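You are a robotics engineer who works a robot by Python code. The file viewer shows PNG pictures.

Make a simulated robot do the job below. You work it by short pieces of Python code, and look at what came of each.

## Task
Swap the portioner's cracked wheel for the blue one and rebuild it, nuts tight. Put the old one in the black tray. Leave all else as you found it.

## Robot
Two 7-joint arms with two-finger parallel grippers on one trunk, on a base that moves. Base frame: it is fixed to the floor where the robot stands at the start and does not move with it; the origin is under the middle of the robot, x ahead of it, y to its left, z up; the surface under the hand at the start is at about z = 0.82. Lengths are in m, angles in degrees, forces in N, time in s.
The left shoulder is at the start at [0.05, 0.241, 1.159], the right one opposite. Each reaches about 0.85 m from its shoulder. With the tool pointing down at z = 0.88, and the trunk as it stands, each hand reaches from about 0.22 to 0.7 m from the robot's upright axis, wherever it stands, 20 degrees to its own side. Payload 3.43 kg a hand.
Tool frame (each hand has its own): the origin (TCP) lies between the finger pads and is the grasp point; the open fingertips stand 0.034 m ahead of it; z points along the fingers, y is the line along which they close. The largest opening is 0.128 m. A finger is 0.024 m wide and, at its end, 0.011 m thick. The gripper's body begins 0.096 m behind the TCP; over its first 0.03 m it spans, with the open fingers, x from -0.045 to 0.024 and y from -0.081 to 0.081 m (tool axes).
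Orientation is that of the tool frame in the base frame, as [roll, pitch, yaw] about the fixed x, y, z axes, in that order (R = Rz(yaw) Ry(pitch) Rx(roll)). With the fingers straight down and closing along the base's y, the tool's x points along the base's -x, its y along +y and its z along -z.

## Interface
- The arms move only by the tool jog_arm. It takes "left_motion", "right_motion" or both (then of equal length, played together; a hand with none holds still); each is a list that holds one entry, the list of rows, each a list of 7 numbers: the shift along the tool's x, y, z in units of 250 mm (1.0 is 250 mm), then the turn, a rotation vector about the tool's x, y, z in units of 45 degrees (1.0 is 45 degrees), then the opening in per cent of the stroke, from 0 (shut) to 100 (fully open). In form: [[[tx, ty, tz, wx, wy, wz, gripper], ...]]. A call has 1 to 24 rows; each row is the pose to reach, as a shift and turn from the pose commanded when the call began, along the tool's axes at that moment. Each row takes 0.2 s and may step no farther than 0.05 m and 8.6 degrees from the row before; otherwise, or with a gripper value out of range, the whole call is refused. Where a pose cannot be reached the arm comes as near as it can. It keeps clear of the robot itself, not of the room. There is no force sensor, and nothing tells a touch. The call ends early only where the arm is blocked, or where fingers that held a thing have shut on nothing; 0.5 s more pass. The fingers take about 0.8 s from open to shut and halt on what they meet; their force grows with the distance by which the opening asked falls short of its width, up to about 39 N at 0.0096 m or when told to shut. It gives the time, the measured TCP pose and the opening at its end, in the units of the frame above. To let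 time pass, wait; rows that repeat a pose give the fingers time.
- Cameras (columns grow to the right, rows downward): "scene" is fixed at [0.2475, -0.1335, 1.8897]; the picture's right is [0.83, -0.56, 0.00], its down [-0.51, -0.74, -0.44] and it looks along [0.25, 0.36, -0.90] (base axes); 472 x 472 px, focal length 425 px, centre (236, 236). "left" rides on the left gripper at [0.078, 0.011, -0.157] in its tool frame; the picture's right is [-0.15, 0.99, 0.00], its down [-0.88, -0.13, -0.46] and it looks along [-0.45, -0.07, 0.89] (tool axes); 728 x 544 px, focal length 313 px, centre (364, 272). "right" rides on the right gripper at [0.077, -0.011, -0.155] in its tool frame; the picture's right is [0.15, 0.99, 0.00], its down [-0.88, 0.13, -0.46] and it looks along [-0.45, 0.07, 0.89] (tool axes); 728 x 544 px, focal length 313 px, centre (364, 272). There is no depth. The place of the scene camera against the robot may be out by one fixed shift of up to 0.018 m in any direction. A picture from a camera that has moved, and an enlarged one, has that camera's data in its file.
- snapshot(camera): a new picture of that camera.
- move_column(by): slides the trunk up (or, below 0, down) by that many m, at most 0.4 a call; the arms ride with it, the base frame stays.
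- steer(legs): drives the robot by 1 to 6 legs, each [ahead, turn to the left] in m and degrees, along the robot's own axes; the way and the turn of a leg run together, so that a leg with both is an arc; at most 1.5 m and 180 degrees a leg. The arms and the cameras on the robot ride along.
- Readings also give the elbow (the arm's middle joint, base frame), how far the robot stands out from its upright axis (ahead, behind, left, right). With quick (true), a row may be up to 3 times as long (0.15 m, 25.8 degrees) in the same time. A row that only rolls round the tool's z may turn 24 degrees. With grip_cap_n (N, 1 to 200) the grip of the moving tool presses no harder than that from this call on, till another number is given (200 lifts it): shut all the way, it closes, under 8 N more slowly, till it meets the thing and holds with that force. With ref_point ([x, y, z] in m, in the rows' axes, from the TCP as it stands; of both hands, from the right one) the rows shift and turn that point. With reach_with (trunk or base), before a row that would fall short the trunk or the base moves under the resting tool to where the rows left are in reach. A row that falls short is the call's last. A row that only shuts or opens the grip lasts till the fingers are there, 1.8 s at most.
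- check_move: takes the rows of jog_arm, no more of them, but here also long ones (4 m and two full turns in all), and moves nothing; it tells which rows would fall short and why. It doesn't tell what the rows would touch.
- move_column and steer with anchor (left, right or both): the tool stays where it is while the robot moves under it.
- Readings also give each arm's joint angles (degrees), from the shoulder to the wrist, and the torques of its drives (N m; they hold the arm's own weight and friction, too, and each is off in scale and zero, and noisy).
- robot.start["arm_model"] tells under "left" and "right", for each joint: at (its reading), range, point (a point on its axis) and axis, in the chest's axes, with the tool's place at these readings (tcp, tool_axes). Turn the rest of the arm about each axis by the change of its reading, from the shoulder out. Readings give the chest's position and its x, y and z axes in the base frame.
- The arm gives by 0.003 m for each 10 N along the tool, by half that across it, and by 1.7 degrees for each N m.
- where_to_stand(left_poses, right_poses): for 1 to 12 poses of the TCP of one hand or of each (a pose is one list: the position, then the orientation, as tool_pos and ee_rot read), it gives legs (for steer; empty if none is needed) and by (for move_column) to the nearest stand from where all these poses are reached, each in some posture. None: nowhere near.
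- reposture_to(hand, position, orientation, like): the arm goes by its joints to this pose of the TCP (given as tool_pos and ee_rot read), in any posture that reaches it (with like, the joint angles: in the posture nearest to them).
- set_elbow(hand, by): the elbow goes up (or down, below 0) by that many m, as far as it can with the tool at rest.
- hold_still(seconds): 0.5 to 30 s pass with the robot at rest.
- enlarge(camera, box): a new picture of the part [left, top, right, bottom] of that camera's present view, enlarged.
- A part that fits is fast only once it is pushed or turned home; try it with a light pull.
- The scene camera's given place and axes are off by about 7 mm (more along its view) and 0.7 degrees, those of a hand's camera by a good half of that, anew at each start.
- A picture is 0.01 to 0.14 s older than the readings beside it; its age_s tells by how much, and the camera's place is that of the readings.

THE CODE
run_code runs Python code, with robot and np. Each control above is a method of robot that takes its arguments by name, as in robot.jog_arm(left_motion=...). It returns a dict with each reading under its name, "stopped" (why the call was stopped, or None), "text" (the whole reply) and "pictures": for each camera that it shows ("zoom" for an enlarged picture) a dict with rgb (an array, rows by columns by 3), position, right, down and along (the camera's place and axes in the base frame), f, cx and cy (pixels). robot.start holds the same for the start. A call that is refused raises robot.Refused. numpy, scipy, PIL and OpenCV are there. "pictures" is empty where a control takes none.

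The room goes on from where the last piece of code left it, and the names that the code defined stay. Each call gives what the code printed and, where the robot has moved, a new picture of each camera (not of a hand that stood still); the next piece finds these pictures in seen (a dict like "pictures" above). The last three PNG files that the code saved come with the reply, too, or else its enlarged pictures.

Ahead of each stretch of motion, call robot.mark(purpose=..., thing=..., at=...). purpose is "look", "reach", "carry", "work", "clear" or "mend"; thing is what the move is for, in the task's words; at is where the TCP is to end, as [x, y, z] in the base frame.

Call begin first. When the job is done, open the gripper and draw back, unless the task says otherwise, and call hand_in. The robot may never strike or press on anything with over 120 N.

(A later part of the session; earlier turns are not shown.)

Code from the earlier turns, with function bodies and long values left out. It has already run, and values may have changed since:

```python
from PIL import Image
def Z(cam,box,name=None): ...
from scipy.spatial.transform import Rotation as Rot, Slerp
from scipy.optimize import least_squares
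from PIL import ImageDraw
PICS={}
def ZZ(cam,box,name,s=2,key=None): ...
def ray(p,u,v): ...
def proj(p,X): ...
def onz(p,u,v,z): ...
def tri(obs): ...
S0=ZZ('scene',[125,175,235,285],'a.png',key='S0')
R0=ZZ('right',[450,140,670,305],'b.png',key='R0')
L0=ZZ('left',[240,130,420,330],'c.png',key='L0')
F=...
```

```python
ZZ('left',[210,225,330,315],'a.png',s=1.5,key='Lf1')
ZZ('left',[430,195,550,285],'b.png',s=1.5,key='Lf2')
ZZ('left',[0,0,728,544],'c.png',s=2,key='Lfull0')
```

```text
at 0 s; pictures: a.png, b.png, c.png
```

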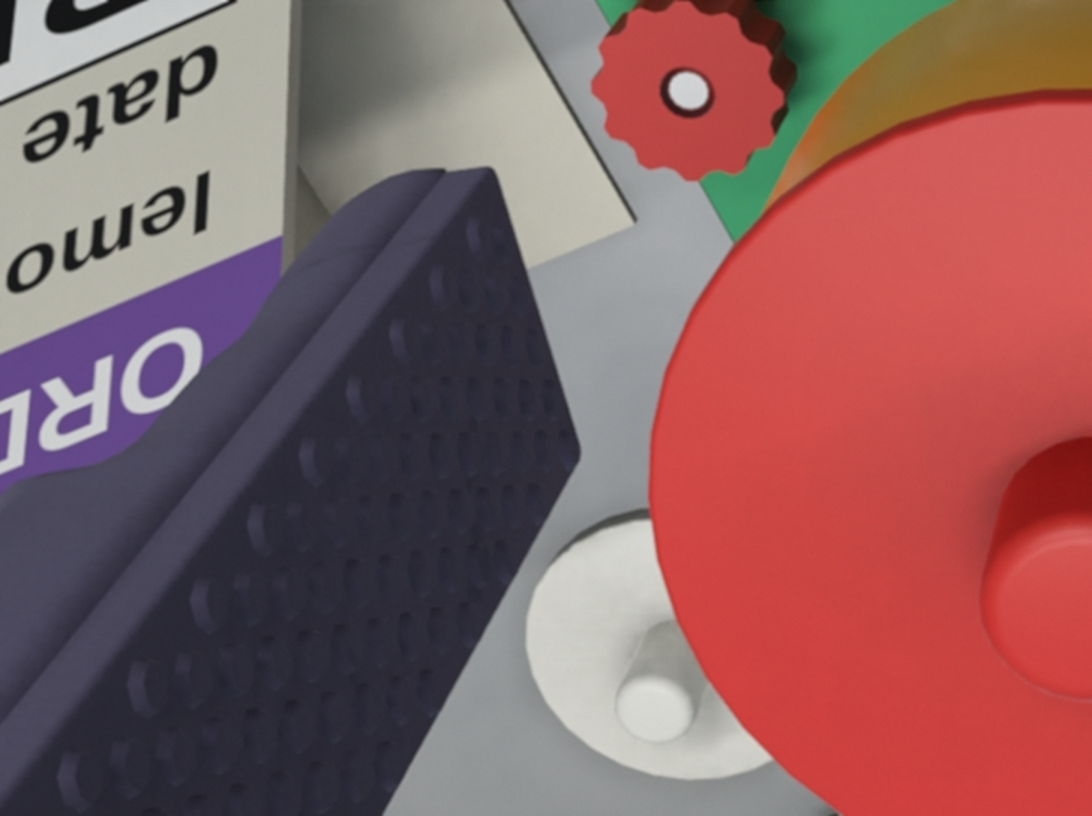

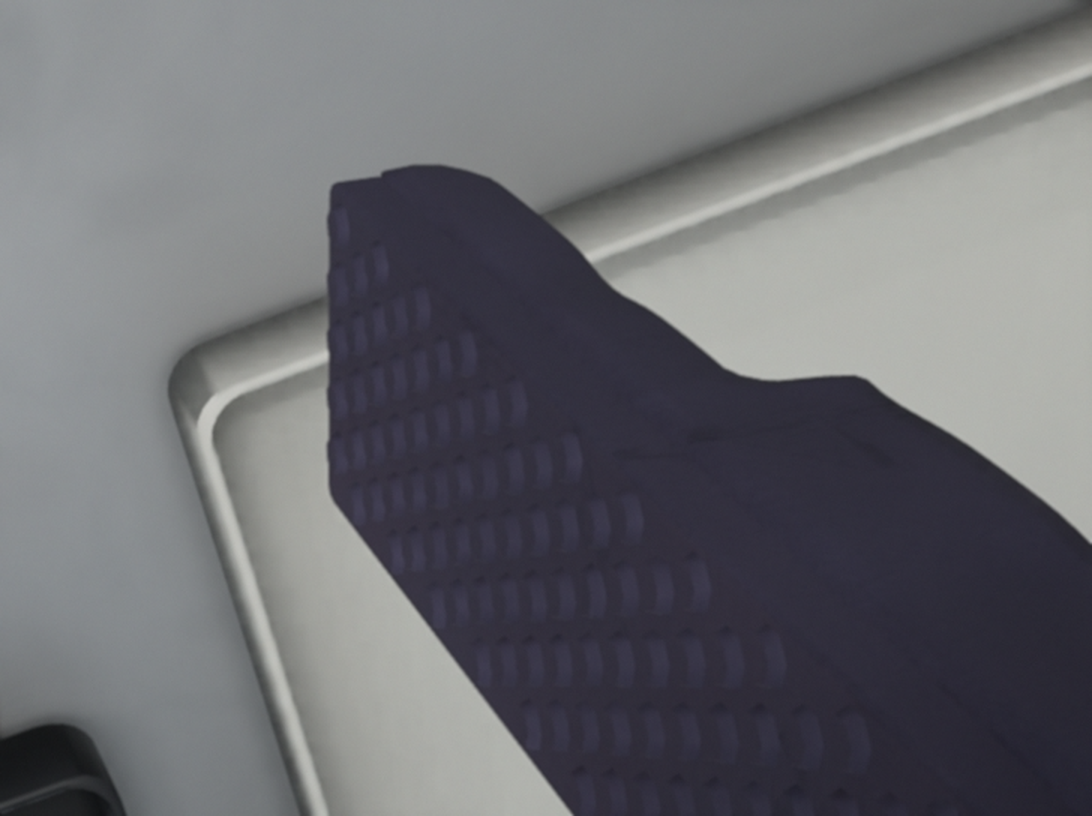

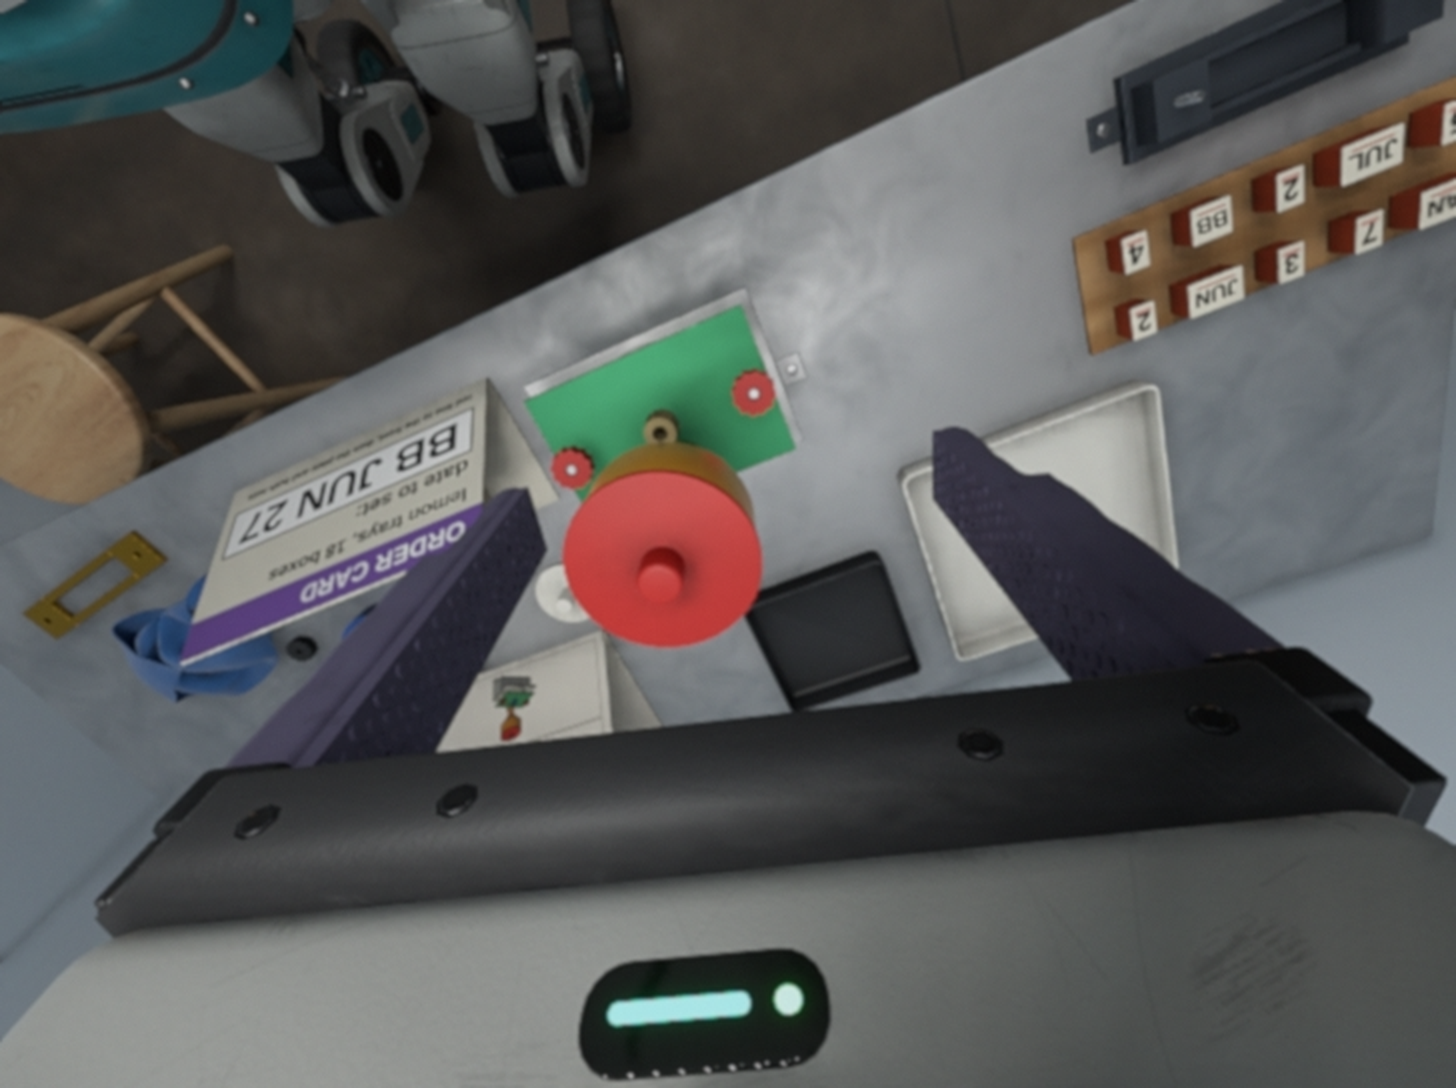

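```python
ZZ('right',[220,200,340,290],'a.png',s=1.5,key='Rf1')
ZZ('right',[420,225,540,315],'b.png',s=1.5,key='Rf2')
ZZ('right',[0,0,728,544],'c.png',s=2,key='Rfull0')
```

```text
at 0 s; pictures: a.png, b.png, c.png
```

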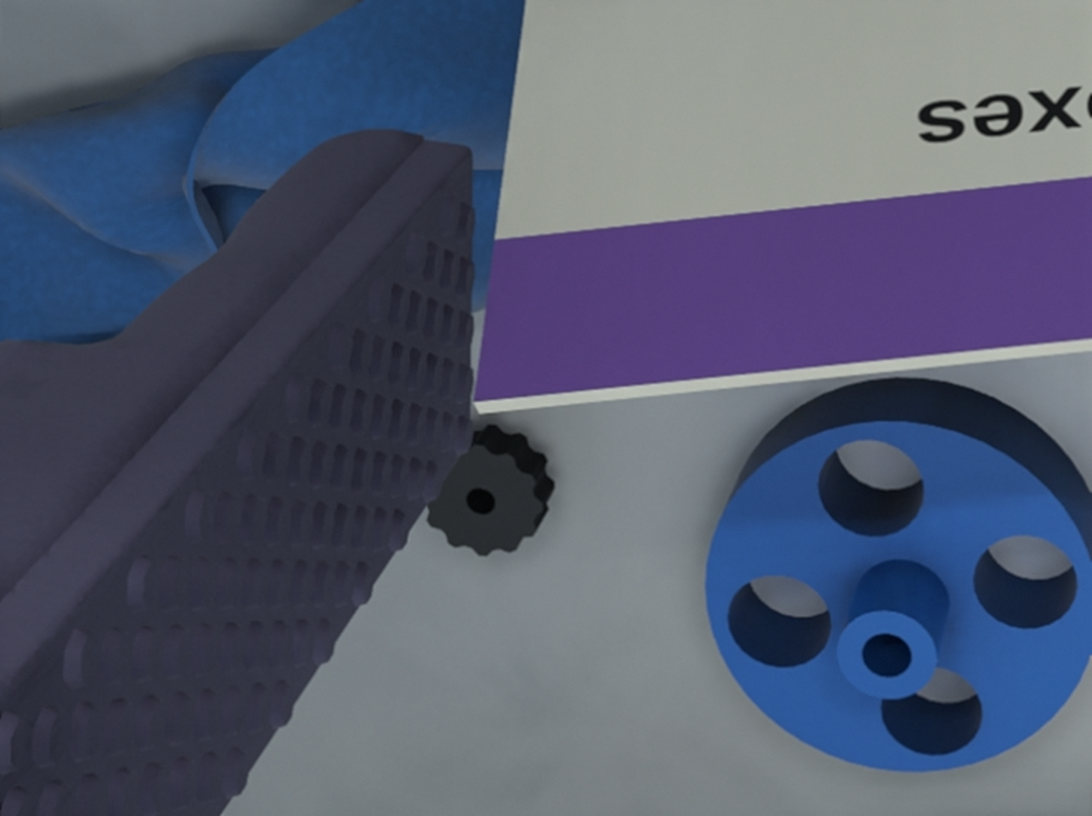

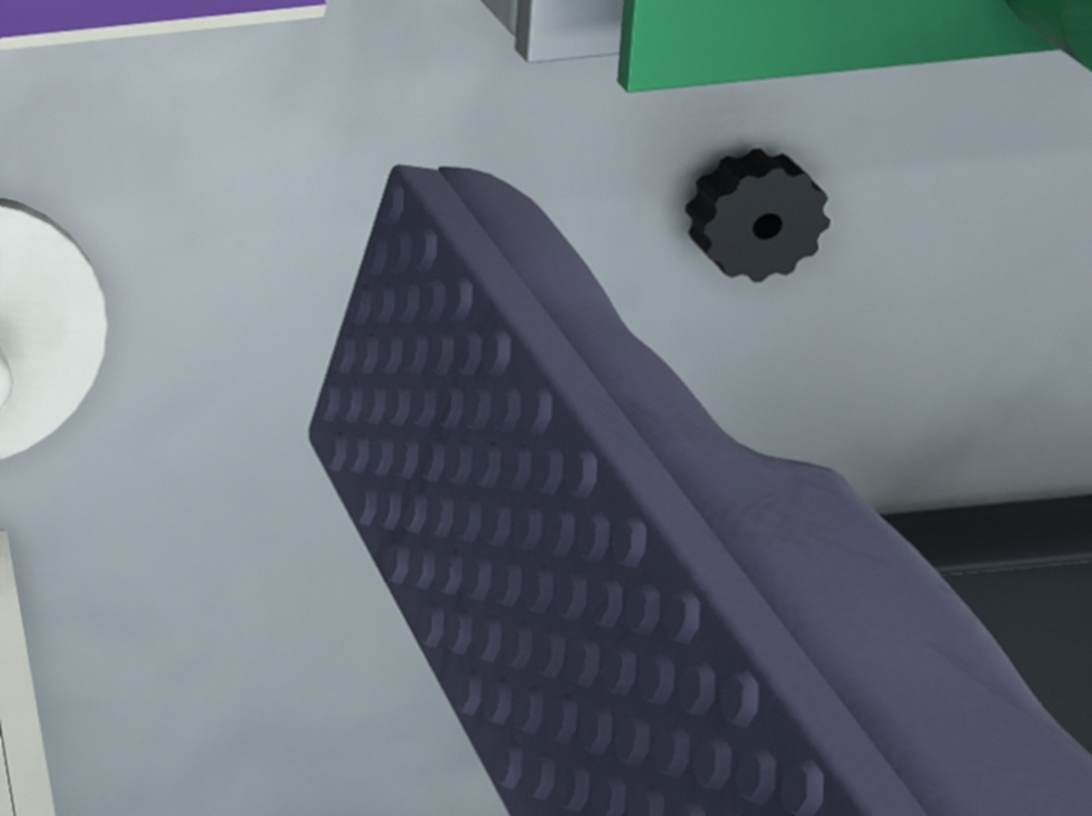

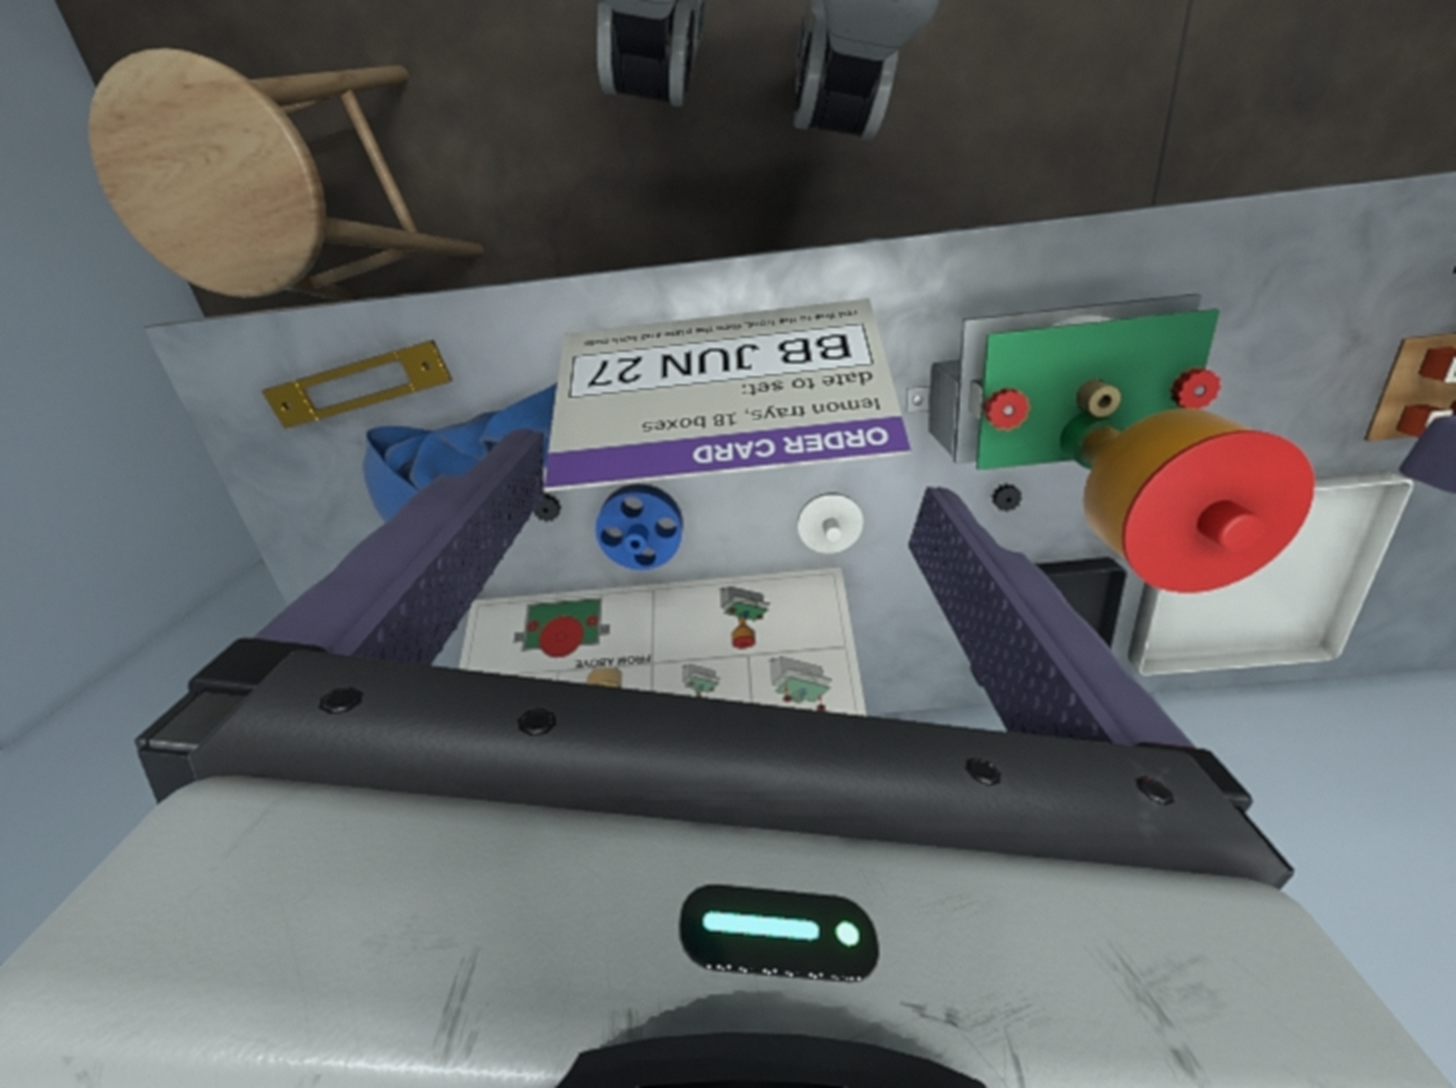

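```python
def crops(cam,cs,name,half=20,s=0.6,keys=None):
    out=[];ims=[]
    for i,(u,v) in enumerate(cs):
        hw=half*728/544 if cam!='scene' else half
        p=ZZ(cam,[int(round(u-hw)),int(round(v-half)),int(round(u+hw)),int(round(v+half))],None,s=1,key=keys[i] if keys else None)
        out.append(p);ims.append(p['rgb'])
    while len(ims)%2: ims.append(np.zeros_like(ims[0]))
    Image.fromarray(np.vstack([np.hstack(ims[i:i+2]) for i in range(0,len(ims),2)])).save(name)
    return out
a=crops('left',[(128,411),(228,400),(490,372),(606,359)],'a.png',half=45,keys=['Ls0','Ls1','Ls2','Ls3'])
b=crops('right',[(170,350),(268,361),(491,385),(577,395)],'b.png',half=45,keys=['Rs0','Rs1','Rs2','Rs3'])
for n in ('a.png','b.png'):
    im=np.array(Image.open(n)).astype(float); Image.fromarray(np.clip(255*(im/140)**0.7,0,255).astype('uint8')).save(n)
```

```text
at 0 s; pictures: a.png, b.png
```

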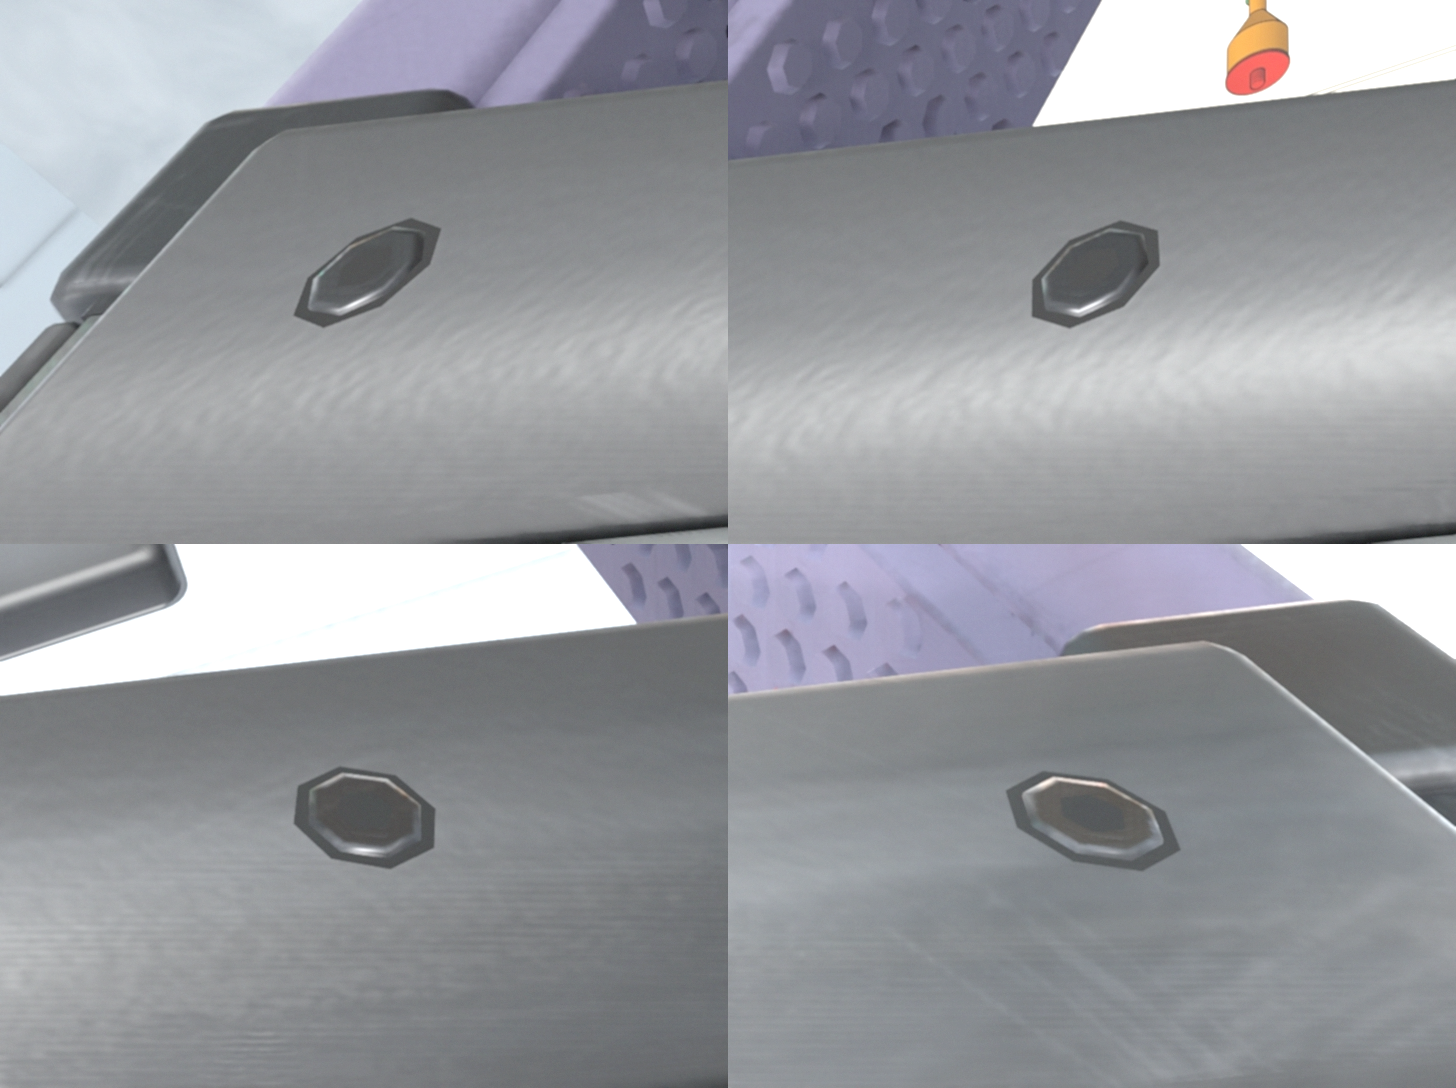

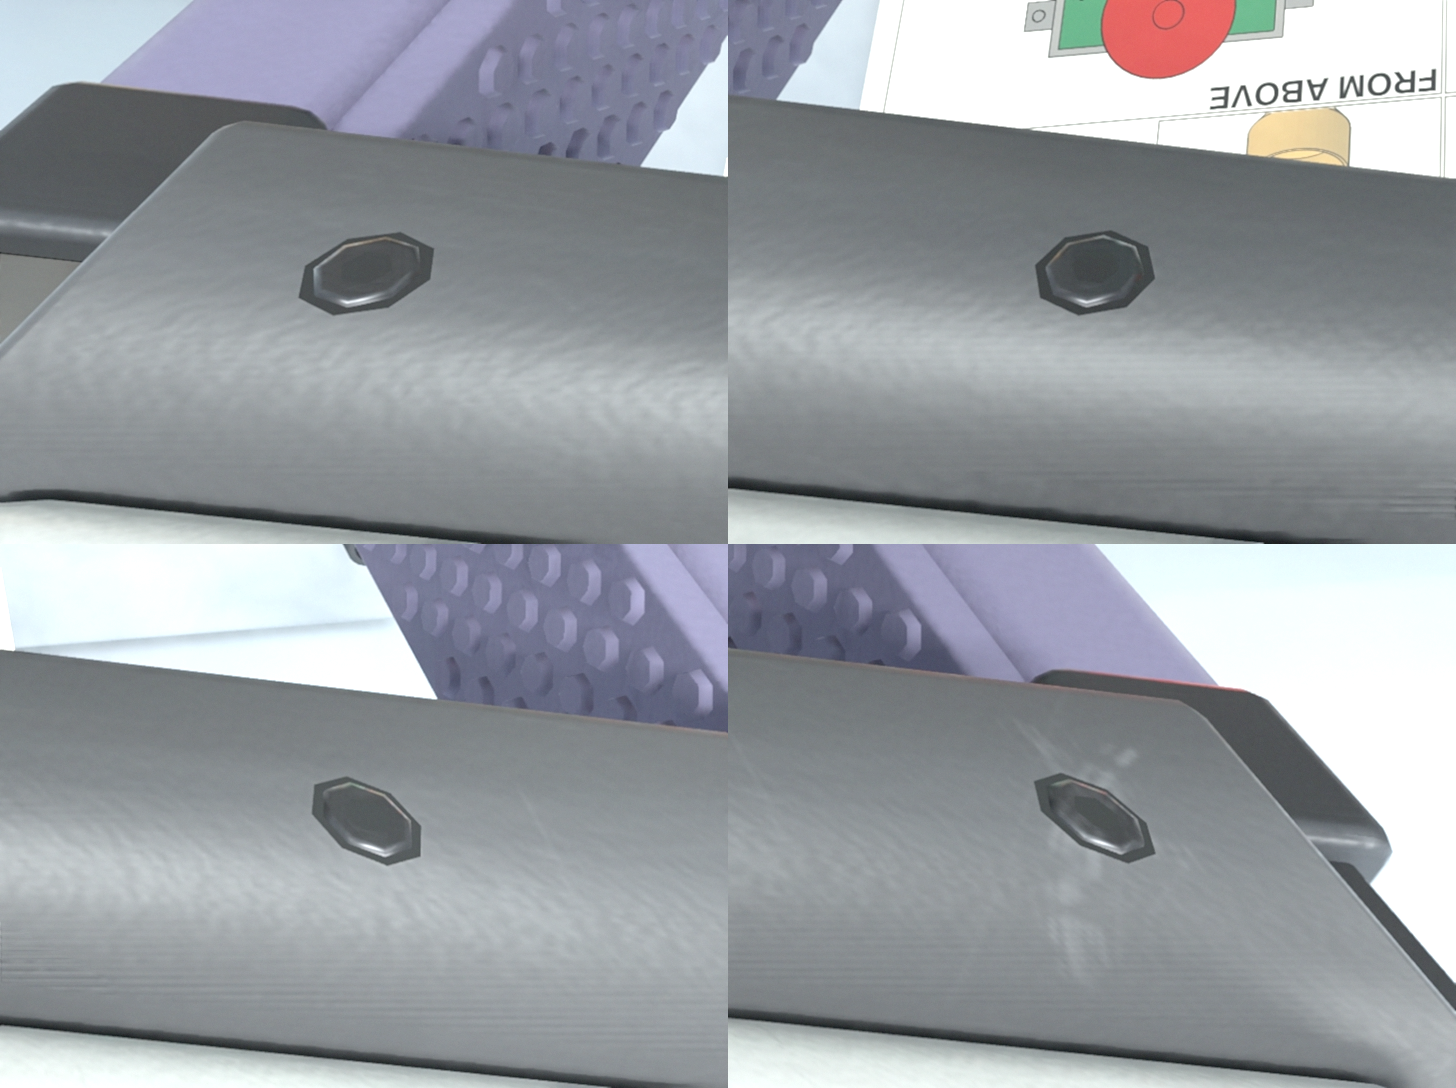

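```python
ZZ('scene',[295,280,375,370],None,key='Sb'); ZZ('scene',[0,60,300,300],None,key='Sl'); ZZ('right',[250,200,550,330],None,key='Rb')
def Rm(e): return Rot.from_euler('xyz',e,degrees=True).as_matrix()
st=robot.start
CT={}
for h in('left','right'):
    p=PICS['L0' if h=='left' else 'R0'];R=Rm(st[h+'_ee_rot']);t=np.array(st[h+'_tool_pos'])
    CT[h]=(R.T@np.stack([p['right'],p['down'],p['along']],1),R.T@(p['position']-t)); print(h,CT[h])
F.update({
'blue':dict(Rf1=(886,655),Sb=(465,359)),
'bn1':dict(Rf1=(480,501),Sb=(687,764)),
'cardTR':dict(Rf1=(478,413),Sb=(414,745),Lfull0=(183,665)),
'boardN':dict(Lfull0=(1073,238),Rfull0=(1401,339),Sl=(317,486)),
'boardF':dict(Lfull0=(1091,354),Rfull0=(1367,441)),
'pad':dict(Lf1=(654,709),Rb=(810,555)),
'cardBL':dict(L0=(257,320),Rfull0=(868,299)),
'sheetBL':dict(L0=(571,1008),Rb=(827,634)),
})
TO=[('Lf1',('tip',1,-1),(494,167)),('Lf1',('tip',-1,-1),(582,455)),('Lf2',('tip',1,1),(331,184)),('Lf2',('tip',-1,1),(330,494)),
('Rf1',('tip',1,-1),(472,148)),('Rf2',('tip',1,1),(395,164)),('Rf2',('tip',-1,1),(308,435)),
('Ls0',('s',0),(367.5,272.5)),('Ls1',('s',1),(1095.5-728,274)),('Ls2',('s',2),(365,818-544)),('Ls3',('s',3),(1093-728,820.5-544)),
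('Rs0',('s',0),(366.5,273.5)),('Rs1',('s',1),(1095-728,272.5)),('Rs2',('s',2),(366.5,821-544)),('Rs3',('s',3),(1094.5-728,817.5-544))]
CAL={c:np.zeros(6) for c in('left','right','scene')}
def cor(p,cal=None):
    c=(cal or CAL)[p['cam']]; R=np.stack([p['right'],p['down'],p['along']],1)
    U,_,Vt=np.linalg.svd(R);R=U@Vt
    q={k:v for k,v in p.items()}; q['position']=p['position']+R@c[:3]; R2=R@Rot.from_rotvec(c[3:]).as_matrix()
    q['right'],q['down'],q['along']=R2.T; return q
def toolcam(p,cal=None):
    R,t=CT[p['cam']];q=dict(p);q['position']=t;q['right'],q['down'],q['along']=R.T;return cor(q,cal)
EQZ=[('nutL','nutR'),('gNL','gNR'),('gNL','gFL'),('gNL','gFR'),('boardN','boardF'),('pNL','pNR')]
PT={}
def BA(verbose=True):
    global CAL,G
    names=list(F)
    X0=[]
    for k in names:
        o=F[k]
        if k in PT: X0.append(PT[k])
        elif len(o)>1: X0.append(tri([(cor(PICS[n]),*uv) for n,uv in o.items()])[0])
        else:
            n,uv=list(o.items())[0]; X0.append(onz(PICS[n],*uv,0.94))
    g0=np.array([0.012,0.064,0.034,0.024,-0.103,0.025,0.045])
    x0=np.concatenate([CAL['left'],CAL['right'],CAL['scene'],g0,np.ravel(X0)])
    def res(x,lab=None):
        cal=dict(left=x[:6],right=x[6:12],scene=x[12:18]);g=x[18:25];X=dict(zip(names,x[25:].reshape(-1,3)));r=[]
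        cache={}
        for k in names:
            for n,uv in F[k].items():
                if n not in cache: cache[n]=cor(PICS[n],cal)
                q=cache[n];d=np.linalg.norm(X[k]-q['position']);sig=0.0005 if q['cam']=='scene' else np.hypot(0.0015,0.0005/d)
                e=(proj(q,X[k])-uv)/q['f'];r+=list(e/sig)
                if lab is not None: lab.append((k,n,e*d*1000))
        for n,w,uv in TO:
            q=toolcam(PICS[n],cal)
            if w[0]=='tip': P=[w[1]*g[0],w[2]*(g[1]-(0.064-w[3]/2 if len(w)>3 else 0)),g[2]]
            else: P=[g[3],[-g[6],-g[5],g[5],g[6]][w[1]],g[4]]
            e=(proj(q,P)-uv)/q['f'];r+=list(e/0.0008)
            if lab is not None: lab.append((w,n,e*1000*np.linalg.norm(P-q['position'])))
        for c in('left','right'): r+=list(cal[c][:3]/0.003)+list(cal[c][3:]/0.006)
        r+=list(cal['scene'][:3]/0.012)+list(cal['scene'][3:]/0.01)
        r+=list((g-g0)/np.array([.001,.0003,.0005,.001,.02,.02,.02]))
        for a,b in EQZ: r.append((X[a][2]-X[b][2])/0.0003)
        r+=list((X['hub']-(X['nutL']+X['nutR'])/2)[:2]/0.0005)
        return np.array(r)
    s=least_squares(res,x0,x_scale=0.001,loss='soft_l1',f_scale=2);x=s.x
    CAL=dict(left=x[:6],right=x[6:12],scene=x[12:18]);G=x[18:25]
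    sd=np.sqrt(np.diag(np.linalg.pinv(s.jac.T@s.jac)))
    for i,k in enumerate(names): PT[k]=x[25+3*i:28+3*i]
    lab=[];res(x,lab)
    print('cost',s.cost);print(CAL,G);print('sd',sd[:18])
    for i,k in enumerate(names): print(k,PT[k],sd[25+3*i:28+3*i]*1000)
    if verbose:
        for l in lab:
            if np.linalg.norm(l[2])>0.4: print(l)
BA()
```

```text
left (array([[-0.1433, -0.8805, -0.4518],
       [ 0.9897, -0.1283, -0.0641],
       [-0.0015, -0.4563,  0.8898]]), array([ 0.0779,  0.0098, -0.1571]))
right (array([[ 0.1462, -0.8817, -0.4486],
       [ 0.9893,  0.1312,  0.0647],
       [ 0.0019, -0.4532,  0.8913]]), array([ 0.078 , -0.0113, -0.1548]))
cost 19.679983656035446
{'left': array([-0.0004,  0.001 ,  0.0048,  0.0091,  0.002 , -0.0002]), 'right': array([-0.0012,  0.0004, -0.0083, -0.0085, -0.0026,  0.0003]), 'scene': array([-0.0009,  0.0022,  0.0148, -0.0131,  0.0005,  0.0042])} [ 0.0115  0.0641  0.034   0.0232 -0.1041  0.0286  0.0521]
sd [0.0002 0.0008 0.001  0.0039 0.001  0.0007 0.0002 0.0008 0.0011 0.0038 0.0012 0.0008 0.003  0.0032 0.0027 0.0036 0.0035 0.002 ]
nutL [0.3525 0.3666 0.9583] [1.0977 0.6045 1.5184]
nutR [0.3877 0.2315 0.9583] [1.1176 0.4893 1.5163]
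hub [0.37   0.2992 0.9597] [1.0878 0.4999 1.6634]
knob [0.4025 0.3079 1.1127] [0.7642 0.5761 1.329 ]
gNL [0.2977 0.3656 0.9403] [1.1606 0.6472 1.5691]
gNR [0.3394 0.206  0.9403] [1.1698 0.5155 1.5655]
gFL [0.4011 0.3922 0.9403] [1.5109 0.8912 1.5975]
gFR [0.4432 0.2331 0.9403] [1.5841 1.107  1.5975]
pNL [0.2898 0.371  0.907 ] [1.2693 0.706  1.7077]
pNR [0.3349 0.1975 0.907 ] [1.3405 0.648  1.7074]
blue [ 0.5918 -0.0467  0.8699] [3.1411 0.943  6.6879]
bn1 [ 0.5843 -0.1446  0.8357] [3.0511 1.4887 6.5512]
cardTR [ 0.4966 -0.1092  0.9778] [1.2288 1.071  2.0078]
boardN [0.2989 0.6374 0.8194] [1.5933 2.2085 3.4162]
boardF [0.3936 0.6633 0.8195] [1.8214 2.4636 3.4176]
pad [0.5617 0.153  0.8482] [2.0106 0.8495 3.0146]
cardBL [0.3372 0.1372 0.8215] [1.6502 0.7608 2.5812]
sheetBL [0.6114 0.176  0.8238] [2.3037 0.8826 3.3716]
('nutL', 'R0', array([-0.1707, -0.7978]))
('nutR', 'R0', array([-0.0779, -0.4727]))
('hub', 'R0', array([ 0.0138, -0.4582]))
('gNL', 'R0', array([-0.3614, -0.6798]))
('gNL', 'L0', array([-0.1165,  0.4509]))
('gNR', 'L0', array([0.3056, 0.6347]))
('pNL', 'R0', array([-0.1259, -0.6824]))
('cardTR', 'Rf1', array([-0.0853, -0.5793]))
('cardTR', 'Lfull0', array([0.3025, 0.9071]))
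('boardN', 'Lfull0', array([-0.3795,  0.8316]))
('boardN', 'Rfull0', array([2.2265, 0.4656]))
('boardN', 'Sl', array([0.0038, 0.4329]))
('boardF', 'Lfull0', array([1.1682, 0.0052]))
('boardF', 'Rfull0', array([-1.7913, -0.8437]))
at 0 s; pictures: 031_zoom.png, 032_zoom.png, 033_zoom.png
```

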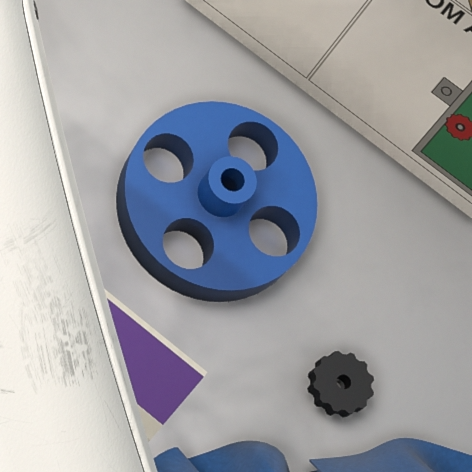

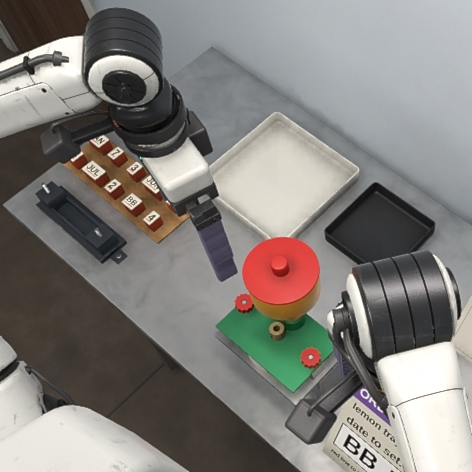

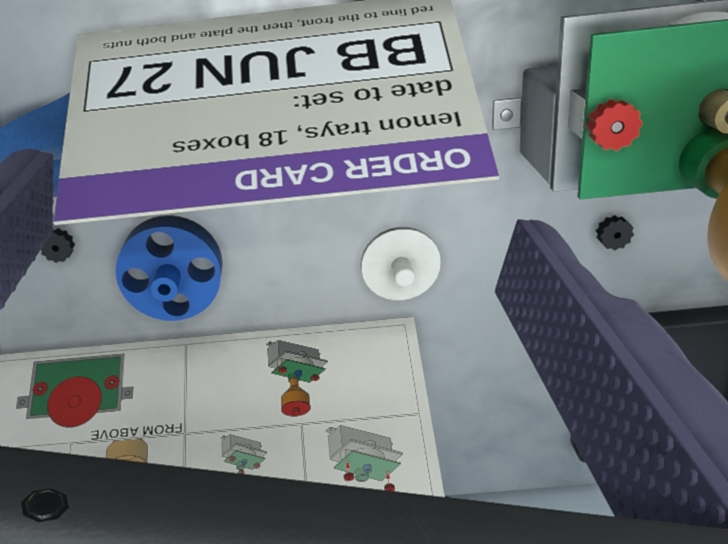

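```python
C=lambda n: cor(PICS[n])
def circ(c,r,n=72):
    a=np.linspace(0,2*np.pi,n+1);return np.array(c)+r*np.stack([np.cos(a),np.sin(a),0*a],1)
def overlay(n,curves,name,col=(0,255,255)):
    q=C(n) if isinstance(n,str) else n;im=Image.fromarray(q['rgb']);d=ImageDraw.Draw(im)
    for c in curves: d.line([tuple(u) for u in proj(q,c)],fill=col,width=1)
    im.save(name)
hx,hy=PT['knob'][:2]
cv=[circ([hx,hy,1.1127],0.011),circ([hx,hy,1.0925],0.011),circ([hx,hy,1.0925],0.0505),circ([hx,hy,1.04],0.0495),circ([hx,hy,0.9403],0.0195),circ([hx,hy,0.961],0.0195),circ([hx,hy,0.961],0.0135)]
for k in('nutL','nutR'): cv+=[circ(PT[k],0.0155),circ(PT[k]-[0,0,0.012],0.0155)]
cv+=[circ(PT['hub'],0.011),circ([*PT['hub'][:2],0.9403],0.011)]
overlay('R0',cv,'a.png');overlay('S0',cv,'b.png')
q=C('Sl')
print('white',[onz(q,*uv,0.84) for uv in[(553,222),(721,341),(415,338)]])
print('black',[onz(q,*uv,0.84) for uv in[(751,364),(872,448),(648,459)]])
print('table',[onz(q,*uv,0.82) for uv in[(424,94),(6,410),(600,925),(944,452)]])
q=C('Lfull0')
print('white',[onz(q,*uv,0.84) for uv in[(902,474),(1159,386),(957,661)]])
print('black',[onz(q,*uv,0.84) for uv in[(881,561),(920,672),(795,712),(748,614)]])
q=C('Rfull0')
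print('white',[onz(q,*uv,0.84) for uv in[(1412,480),(1340,660),(1139,675)]])
print('card',onz(q,910,451,0.978),'bn2',onz(q,1008,500,0.835))
q=cor(dict(robot.start['pictures']['scene'],cam='scene'))
print('sheet top-left',[onz(q,335,155,z) for z in(0.95,1.0,1.05)],onz(q,421,350,0.82))
```

```text
white [array([0.635 , 0.7672, 0.84  ]), array([0.6906, 0.549 , 0.84  ]), array([0.4514, 0.7188, 0.84  ])]
black [array([0.6989, 0.5105, 0.84  ]), array([0.7363, 0.3696, 0.84  ]), array([0.5606, 0.4766, 0.84  ])]
table [array([0.6209, 1.0177, 0.82  ]), array([0.0944, 0.8818, 0.82  ]), array([0.2975, 0.1424, 0.82  ]), array([0.7984, 0.3374, 0.82  ])]
white [array([0.4727, 0.4924, 0.84  ]), array([0.424, 0.712, 0.84 ]), array([0.6937, 0.5461, 0.84  ])]
black [array([0.5605, 0.4702, 0.84  ]), array([0.7027, 0.507 , 0.84  ]), array([0.7386, 0.3686, 0.84  ]), array([0.6026, 0.3335, 0.84  ])]
white [array([0.421 , 0.7114, 0.84  ]), array([0.6383, 0.7735, 0.84  ]), array([0.6938, 0.5527, 0.84  ])]
card [0.4243 0.1601 0.978 ] bn2 [0.503  0.3238 0.835 ]
sheet top-left [array([0.8428, 0.2733, 0.95  ]), array([0.8107, 0.2515, 1.    ]), array([0.7787, 0.2298, 1.05  ])] [ 0.7249 -0.2302  0.82  ]
at 0 s; pictures: a.png, b.png
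```

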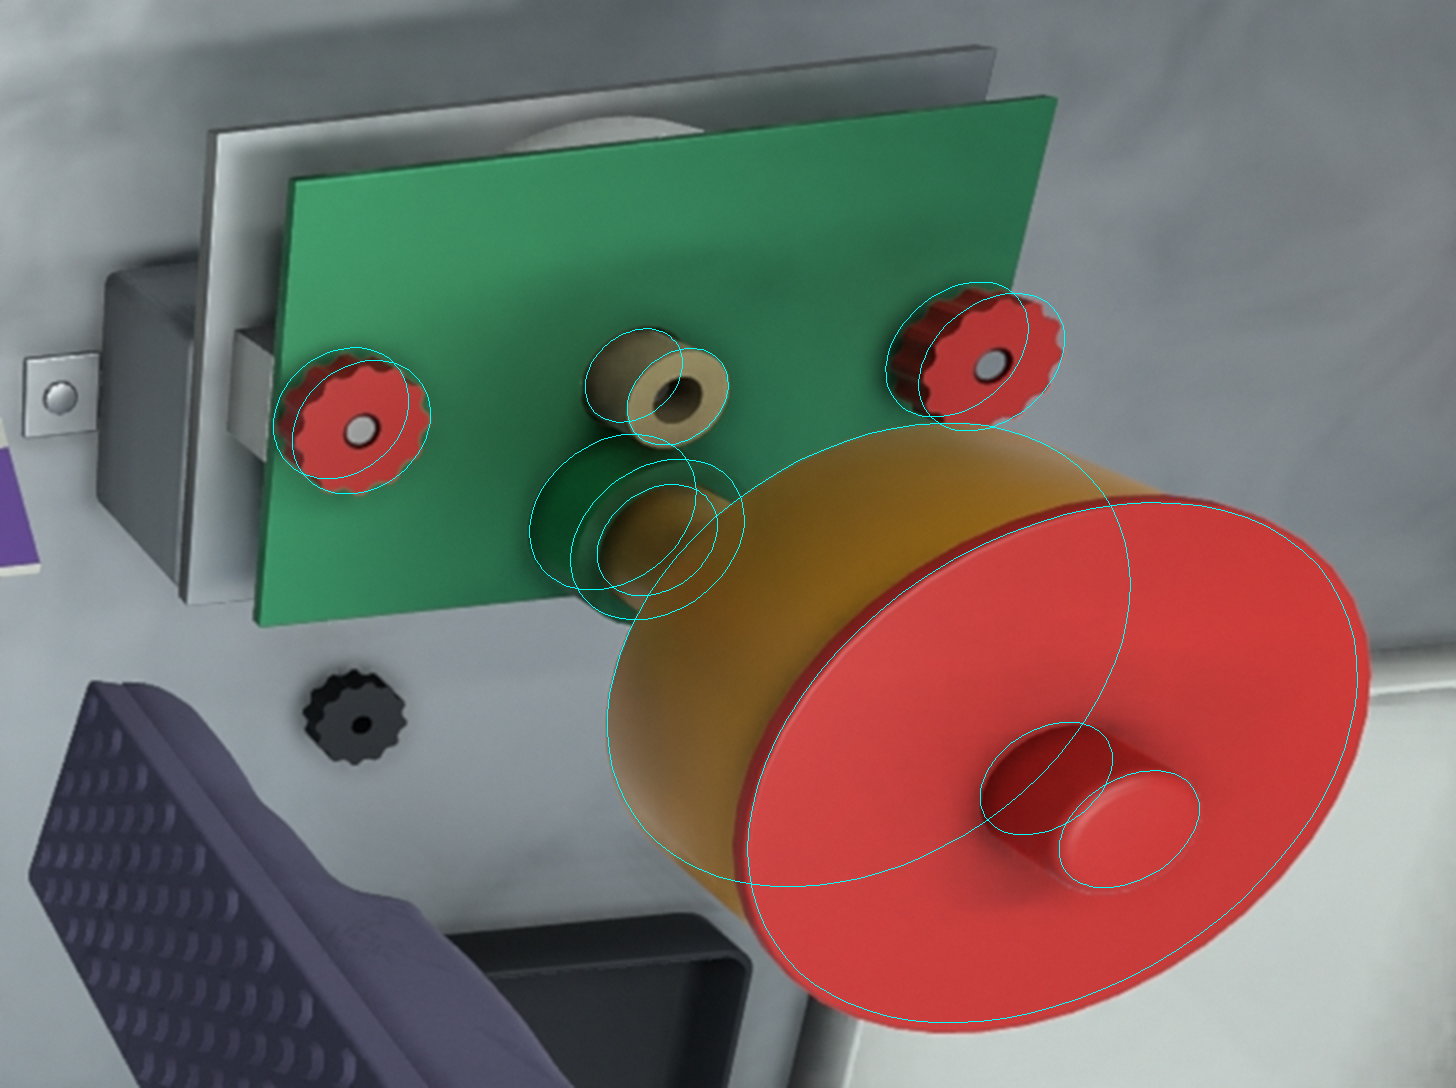

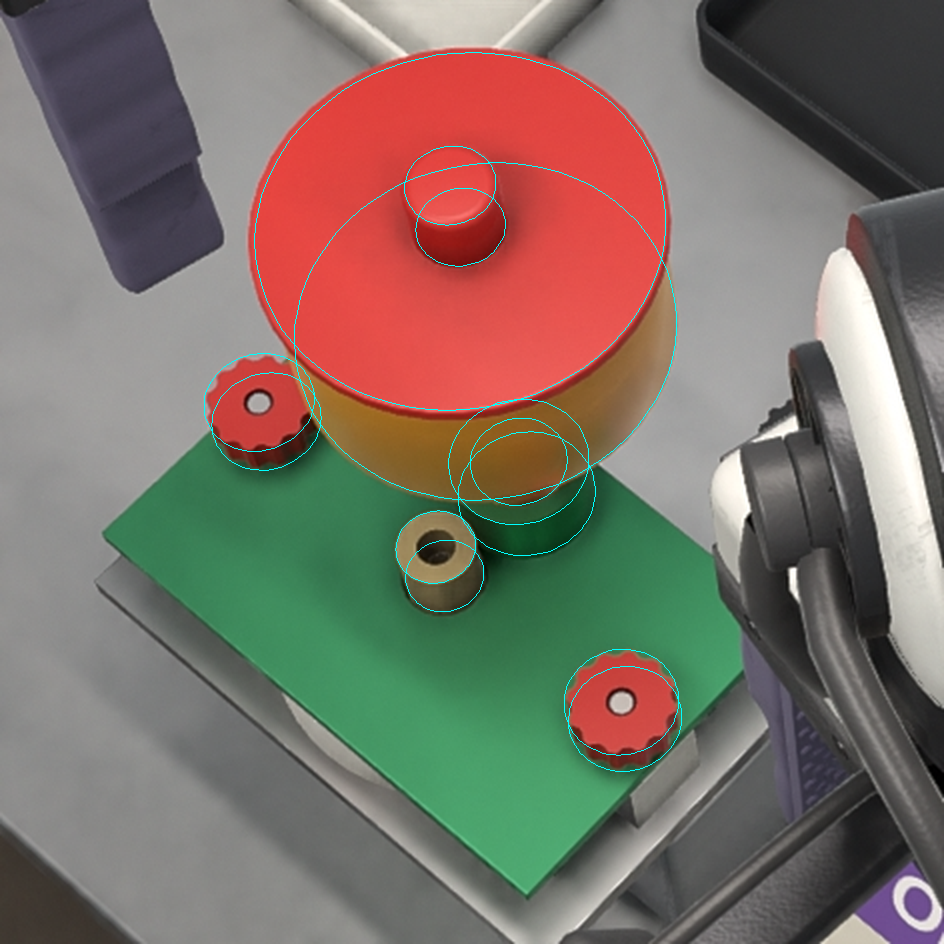

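```python
CMD={h:[np.array(st[h+'_tool_pos']),Rm([180,0,180]),100.] for h in('left','right')}
LAST=dict(st)
def Rz(a): return Rot.from_euler('z',a,degrees=True).as_matrix()
def Ry(a): return Rot.from_euler('y',a,degrees=True).as_matrix()
RD=Rm([180,0,180])
def ori(az,tilt=0,roll=0):
    # fingers down, leaned by tilt towards azimuth az; camera on the near side at roll 0
    return Rz(az)@Ry(-tilt)@RD@Rz(roll)
def pc(w): return float(np.clip(w/0.128*100,0,100))
def torows(h,poses,base=None):
    p0,R0=(base or CMD[h])[:2]
    return [[*map(float,R0.T@(p-p0)/0.25),*map(float,Rot.from_matrix(R0.T@R).as_rotvec(degrees=True)/45),float(g)] for p,R,g in poses]
def path(h,wps,start=None,w=38,ease=0.35):
    """wps: dicts p,R,g,v,b(blend radius). returns poses at 0.2 s"""
    cur=list(start or CMD[h]);P=[cur[0]];Rs=[cur[1]];Gs=[cur[2]];V=[];B=[0]
    for k in wps:
        P.append(np.array(k.get('p',P[-1]),float));Rs.append(k.get('R',Rs[-1]));Gs.append(k.get('g',Gs[-1]));V.append(k.get('v',0.2));B.append(k.get('b',0))
    n=len(V);N=200;u=np.linspace(0,n,n*N+1);P=np.array(P)
    pos=np.stack([np.interp(u,range(n+1),P[:,i]) for i in range(3)],1)
    L=np.linalg.norm(np.diff(P,axis=0),axis=1)
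    for i in range(1,n):
        if B[i]>0 and L[i-1]>1e-6 and L[i]>1e-6:
            a=min(B[i]/L[i-1],0.5);b=min(B[i]/L[i],0.5);m=(u>=i-a)&(u<=i+b);uu=u[m]
            s=np.where(uu<i,(uu-(i-a))/a/2,0.5+(uu-i)/b/2)[:,None]
            A=P[i]+(P[i-1]-P[i])*a;Cc=P[i]+(P[i+1]-P[i])*b
            pos[m]=(1-s)**2*A+2*s*(1-s)*P[i]+s**2*Cc
    sl=Slerp(range(n+1),Rot.from_matrix(np.array(Rs)));rr=sl(u)
    dth=np.degrees((rr[:-1].inv()*rr[1:]).magnitude());dp=np.linalg.norm(np.diff(pos,axis=0),axis=1)
    dt=np.maximum(np.maximum(dp/np.repeat(V,N),dth/w),1e-5);T=np.concatenate([[0],np.cumsum(dt)])
    k=max(1,int(np.ceil((T[-1]+min(ease,T[-1]))/0.2)));tot=k*0.2;e=min(tot-T[-1],tot/2) if k>1 else 0.1
    tt=np.linspace(0,tot,k*20+1);vel=np.minimum(1,np.minimum(tt,tot-tt)/max(e,1e-3));s=np.concatenate([[0],np.cumsum((vel[1:]+vel[:-1])/2)]);s=s/s[-1]*T[-1]
    us=np.clip(np.interp(s[20::20],T,u),0,n)
    return [(np.array([np.interp(x,u,pos[:,i]) for i in range(3)]),sl(x).as_matrix(),float(np.interp(x,range(n+1),Gs))) for x in us]
LOG=[]
def show(r,hs):
    for h in hs:
        e=np.array(r[h+'_tool_pos'])-CMD[h][0];er=Rot.from_matrix(Rm(r[h+'_ee_rot'])@CMD[h][1].T).as_rotvec(degrees=True)
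        print(f"t={r['t']} {h} pos",r[h+'_tool_pos'],'rot',r[h+'_ee_rot'],'open',r[h+'_opening'],'| err mm',np.round(e*1000,1),'deg',np.round(er,1),'\n   q',r[h+'_joint angles'],'tq',r[h+'_joint torques'],'chest z',r['chest position'][2],'stopped',r['stopped'])
def play(left=None,right=None,quiet=False,**kw):
    global LAST
    m={h:list(x) for h,x in(('left',left),('right',right)) if x}
    n=max(len(x) for x in m.values())
    for h in m: m[h]+= [m[h][-1]]*(n-len(m[h]))
    for i in range(0,n,24):
        r=robot.jog_arm(**{h+'_motion':[torows(h,m[h][i:i+24])] for h in m},**kw);LAST=r
        for h in m: CMD[h]=list(m[h][i:i+24][-1])
        LOG.append(({h:list(CMD[h]) for h in m},{k:v for k,v in r.items() if k!='pictures'}))
        if r['stopped']:
            show(r,m);print(r['text']);raise RuntimeError('stopped')
    if not quiet: show(r,m)
    return r
def chk(h,poses):
    r=robot.check_move(**{h+'_motion':[torows(h,poses)]});print(r['text']);return r
AM=st['arm_model']
def fk(h,q,allp=False):
    m=AM[h];R=np.eye(3);t=np.zeros(3);pts=[];ax=[]
    for i in range(7):
        a=np.array(m['axis'][i]);a=a/np.linalg.norm(a);p=np.array(m['point'][i]);pts.append(R@p+t+[0,0,1.159]);ax.append(R@a)
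        Ri=Rot.from_rotvec(a*np.radians(q[i]-m['at'][i])).as_matrix();t=t+R@(p-Ri@p);R=R@Ri
    P=R@np.array(m['tcp'])+t+[0,0,1.159];RR=R@np.array(m['tool_axes']).T
    return (P,RR,np.array(pts),np.array(ax)) if allp else (P,RR)
def ik(h,p,R,q0,wq=1e-5):
    lo,hi=np.array(AM[h]['range']).T
    def f(q):
        P,RR=fk(h,q);return np.concatenate([P-p,0.3*Rot.from_matrix(RR@R.T).as_rotvec(),wq*(q-q0)])
    s=least_squares(f,np.clip(q0,lo+.1,hi-.1),bounds=(lo,hi));return s.x,np.linalg.norm(s.fun[:6])
def sim(h,poses,q=None,every=3):
    q=np.array(LAST[h+'_joint angles'] if q is None else q,float)
    for i,(p,R,g) in enumerate(poses):
        q,e=ik(h,p,R,q)
        if i%every==0 or i==len(poses)-1: print(i,np.round(p,3),np.round(q),round(e,4),'elbow',np.round(fk(h,q,True)[2][3],2))
    return q
HP=np.array([hx,hy,1.061])
for az,roll in((80,180),(80,0),(65,180)):
    R=ori(az,68,roll);pre=HP-R[:,2]*0.11
    ps=path('right',[dict(p=pre,R=R,b=0.03),dict(p=HP,v=0.1)]);print(az,roll,len(ps));sim('right',ps,every=5)
    chk('right',[(pre,R,100),(HP,R,100)])
```

```text
80 180 23
0 [0.373 0.02  1.259] [ 136.    3.  -90.   65.  -47.  109. -109.] 0.0 elbow [ 0.27 -0.24  1.38]
5 [0.377 0.078 1.211] [127.   9. -92.  74. -38.  87. -82.] 0.0 elbow [ 0.3  -0.27  1.35]
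10 [0.381 0.141 1.158] [120.  17. -98.  93. -36.  49. -56.] 0.0 elbow [ 0.31 -0.31  1.31]
15 [0.385 0.204 1.107] [ 125.   10. -117.  110.  -30.   -5.  -31.] 0.0 elbow [ 0.31 -0.28  1.33]
20 [0.4   0.292 1.068] [ 119.   -7. -118.   94.  -27.   -9.  -30.] 0.0 elbow [ 0.32 -0.19  1.3 ]
22 [0.403 0.308 1.061] [ 117.  -10. -118.   90.  -27.   -9.  -30.] 0.0 elbow [ 0.32 -0.17  1.29]
every row is in reach
80 0 21
0 [0.373 0.021 1.259] [ 136.    4.  -89.   67.  -48.  108. -110.] 0.0 elbow [ 0.27 -0.24  1.38]
5 [0.377 0.088 1.203] [ 129.   13.  -85.   95.  -65.   77. -118.] 0.0 elbow [ 0.29 -0.29  1.35]
10 [0.382 0.159 1.143] [ 115.   17.  -89.  113.  -97.   44. -126.] 0.0 elbow [ 0.32 -0.32  1.29]
15 [0.39  0.237 1.09 ] [  98.   11.  -94.  106. -121.   22. -139.] 0.0 elbow [ 0.36 -0.28  1.2 ]
20 [0.403 0.308 1.061] [  95.   -3.  -96.   90. -122.   20. -140.] 0.0 elbow [ 0.36 -0.21  1.18]
every row is in reach
65 180 24
0 [0.373 0.021 1.259] [ 136.    3.  -90.   66.  -47.  109. -108.] 0.0 elbow [ 0.27 -0.24  1.38]
5 [0.369 0.078 1.213] [129.  12. -92.  79. -39.  83. -77.] 0.0 elbow [ 0.29 -0.28  1.35]
10 [0.365 0.137 1.165] [ 128.   19. -101.  102.  -41.   42.  -45.] 0.0 elbow [ 0.29 -0.32  1.34]
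15 [0.361 0.196 1.118] [ 148.    0. -126.  118.  -25.  -16.  -16.] 0.0 elbow [ 0.23 -0.23  1.41]
20 [0.386 0.273 1.077] [ 144.  -20. -128.  106.   -9.  -29.  -13.] 0.0 elbow [ 0.23 -0.12  1.38]
23 [0.403 0.308 1.061] [ 136.  -23. -127.   96.   -5.  -26.  -21.] 0.0 elbow [ 0.25 -0.11  1.35]
every row is in reach
at 0 s; pictures: scene
```

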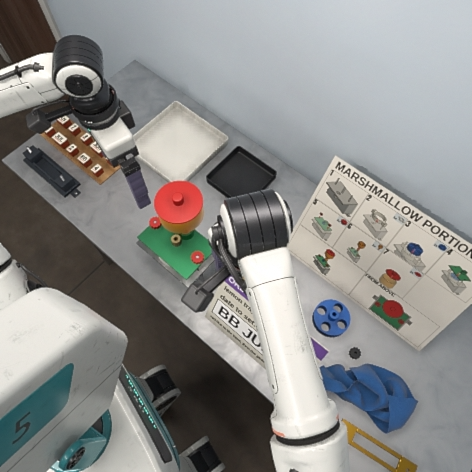

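```python
RH=ori(80,68,0);pre=HP-RH[:,2]*0.115
robot.mark(purpose='reach',thing='hopper',at=list(map(float,HP)))
play(right=path('right',[dict(p=pre,R=RH,b=0.03),dict(p=HP,v=0.1)]))
```

```text
t=4.7 right pos [0.4006, 0.3086, 1.0614] rot [-179.7, 68.1, -99.5] open 0.128 | err mm [-1.9  0.7  0.4] deg [ 0.1 -0.1  0.2] 
   q [95.2, -2.9, -96.9, 90.4, -122.7, 19.1, -139.1] tq [11.15, 0.41, 7.23, -0.32, -0.32, -0.61, 0.09] chest z 1.16 stopped None
at 5 s; pictures: scene, right
```

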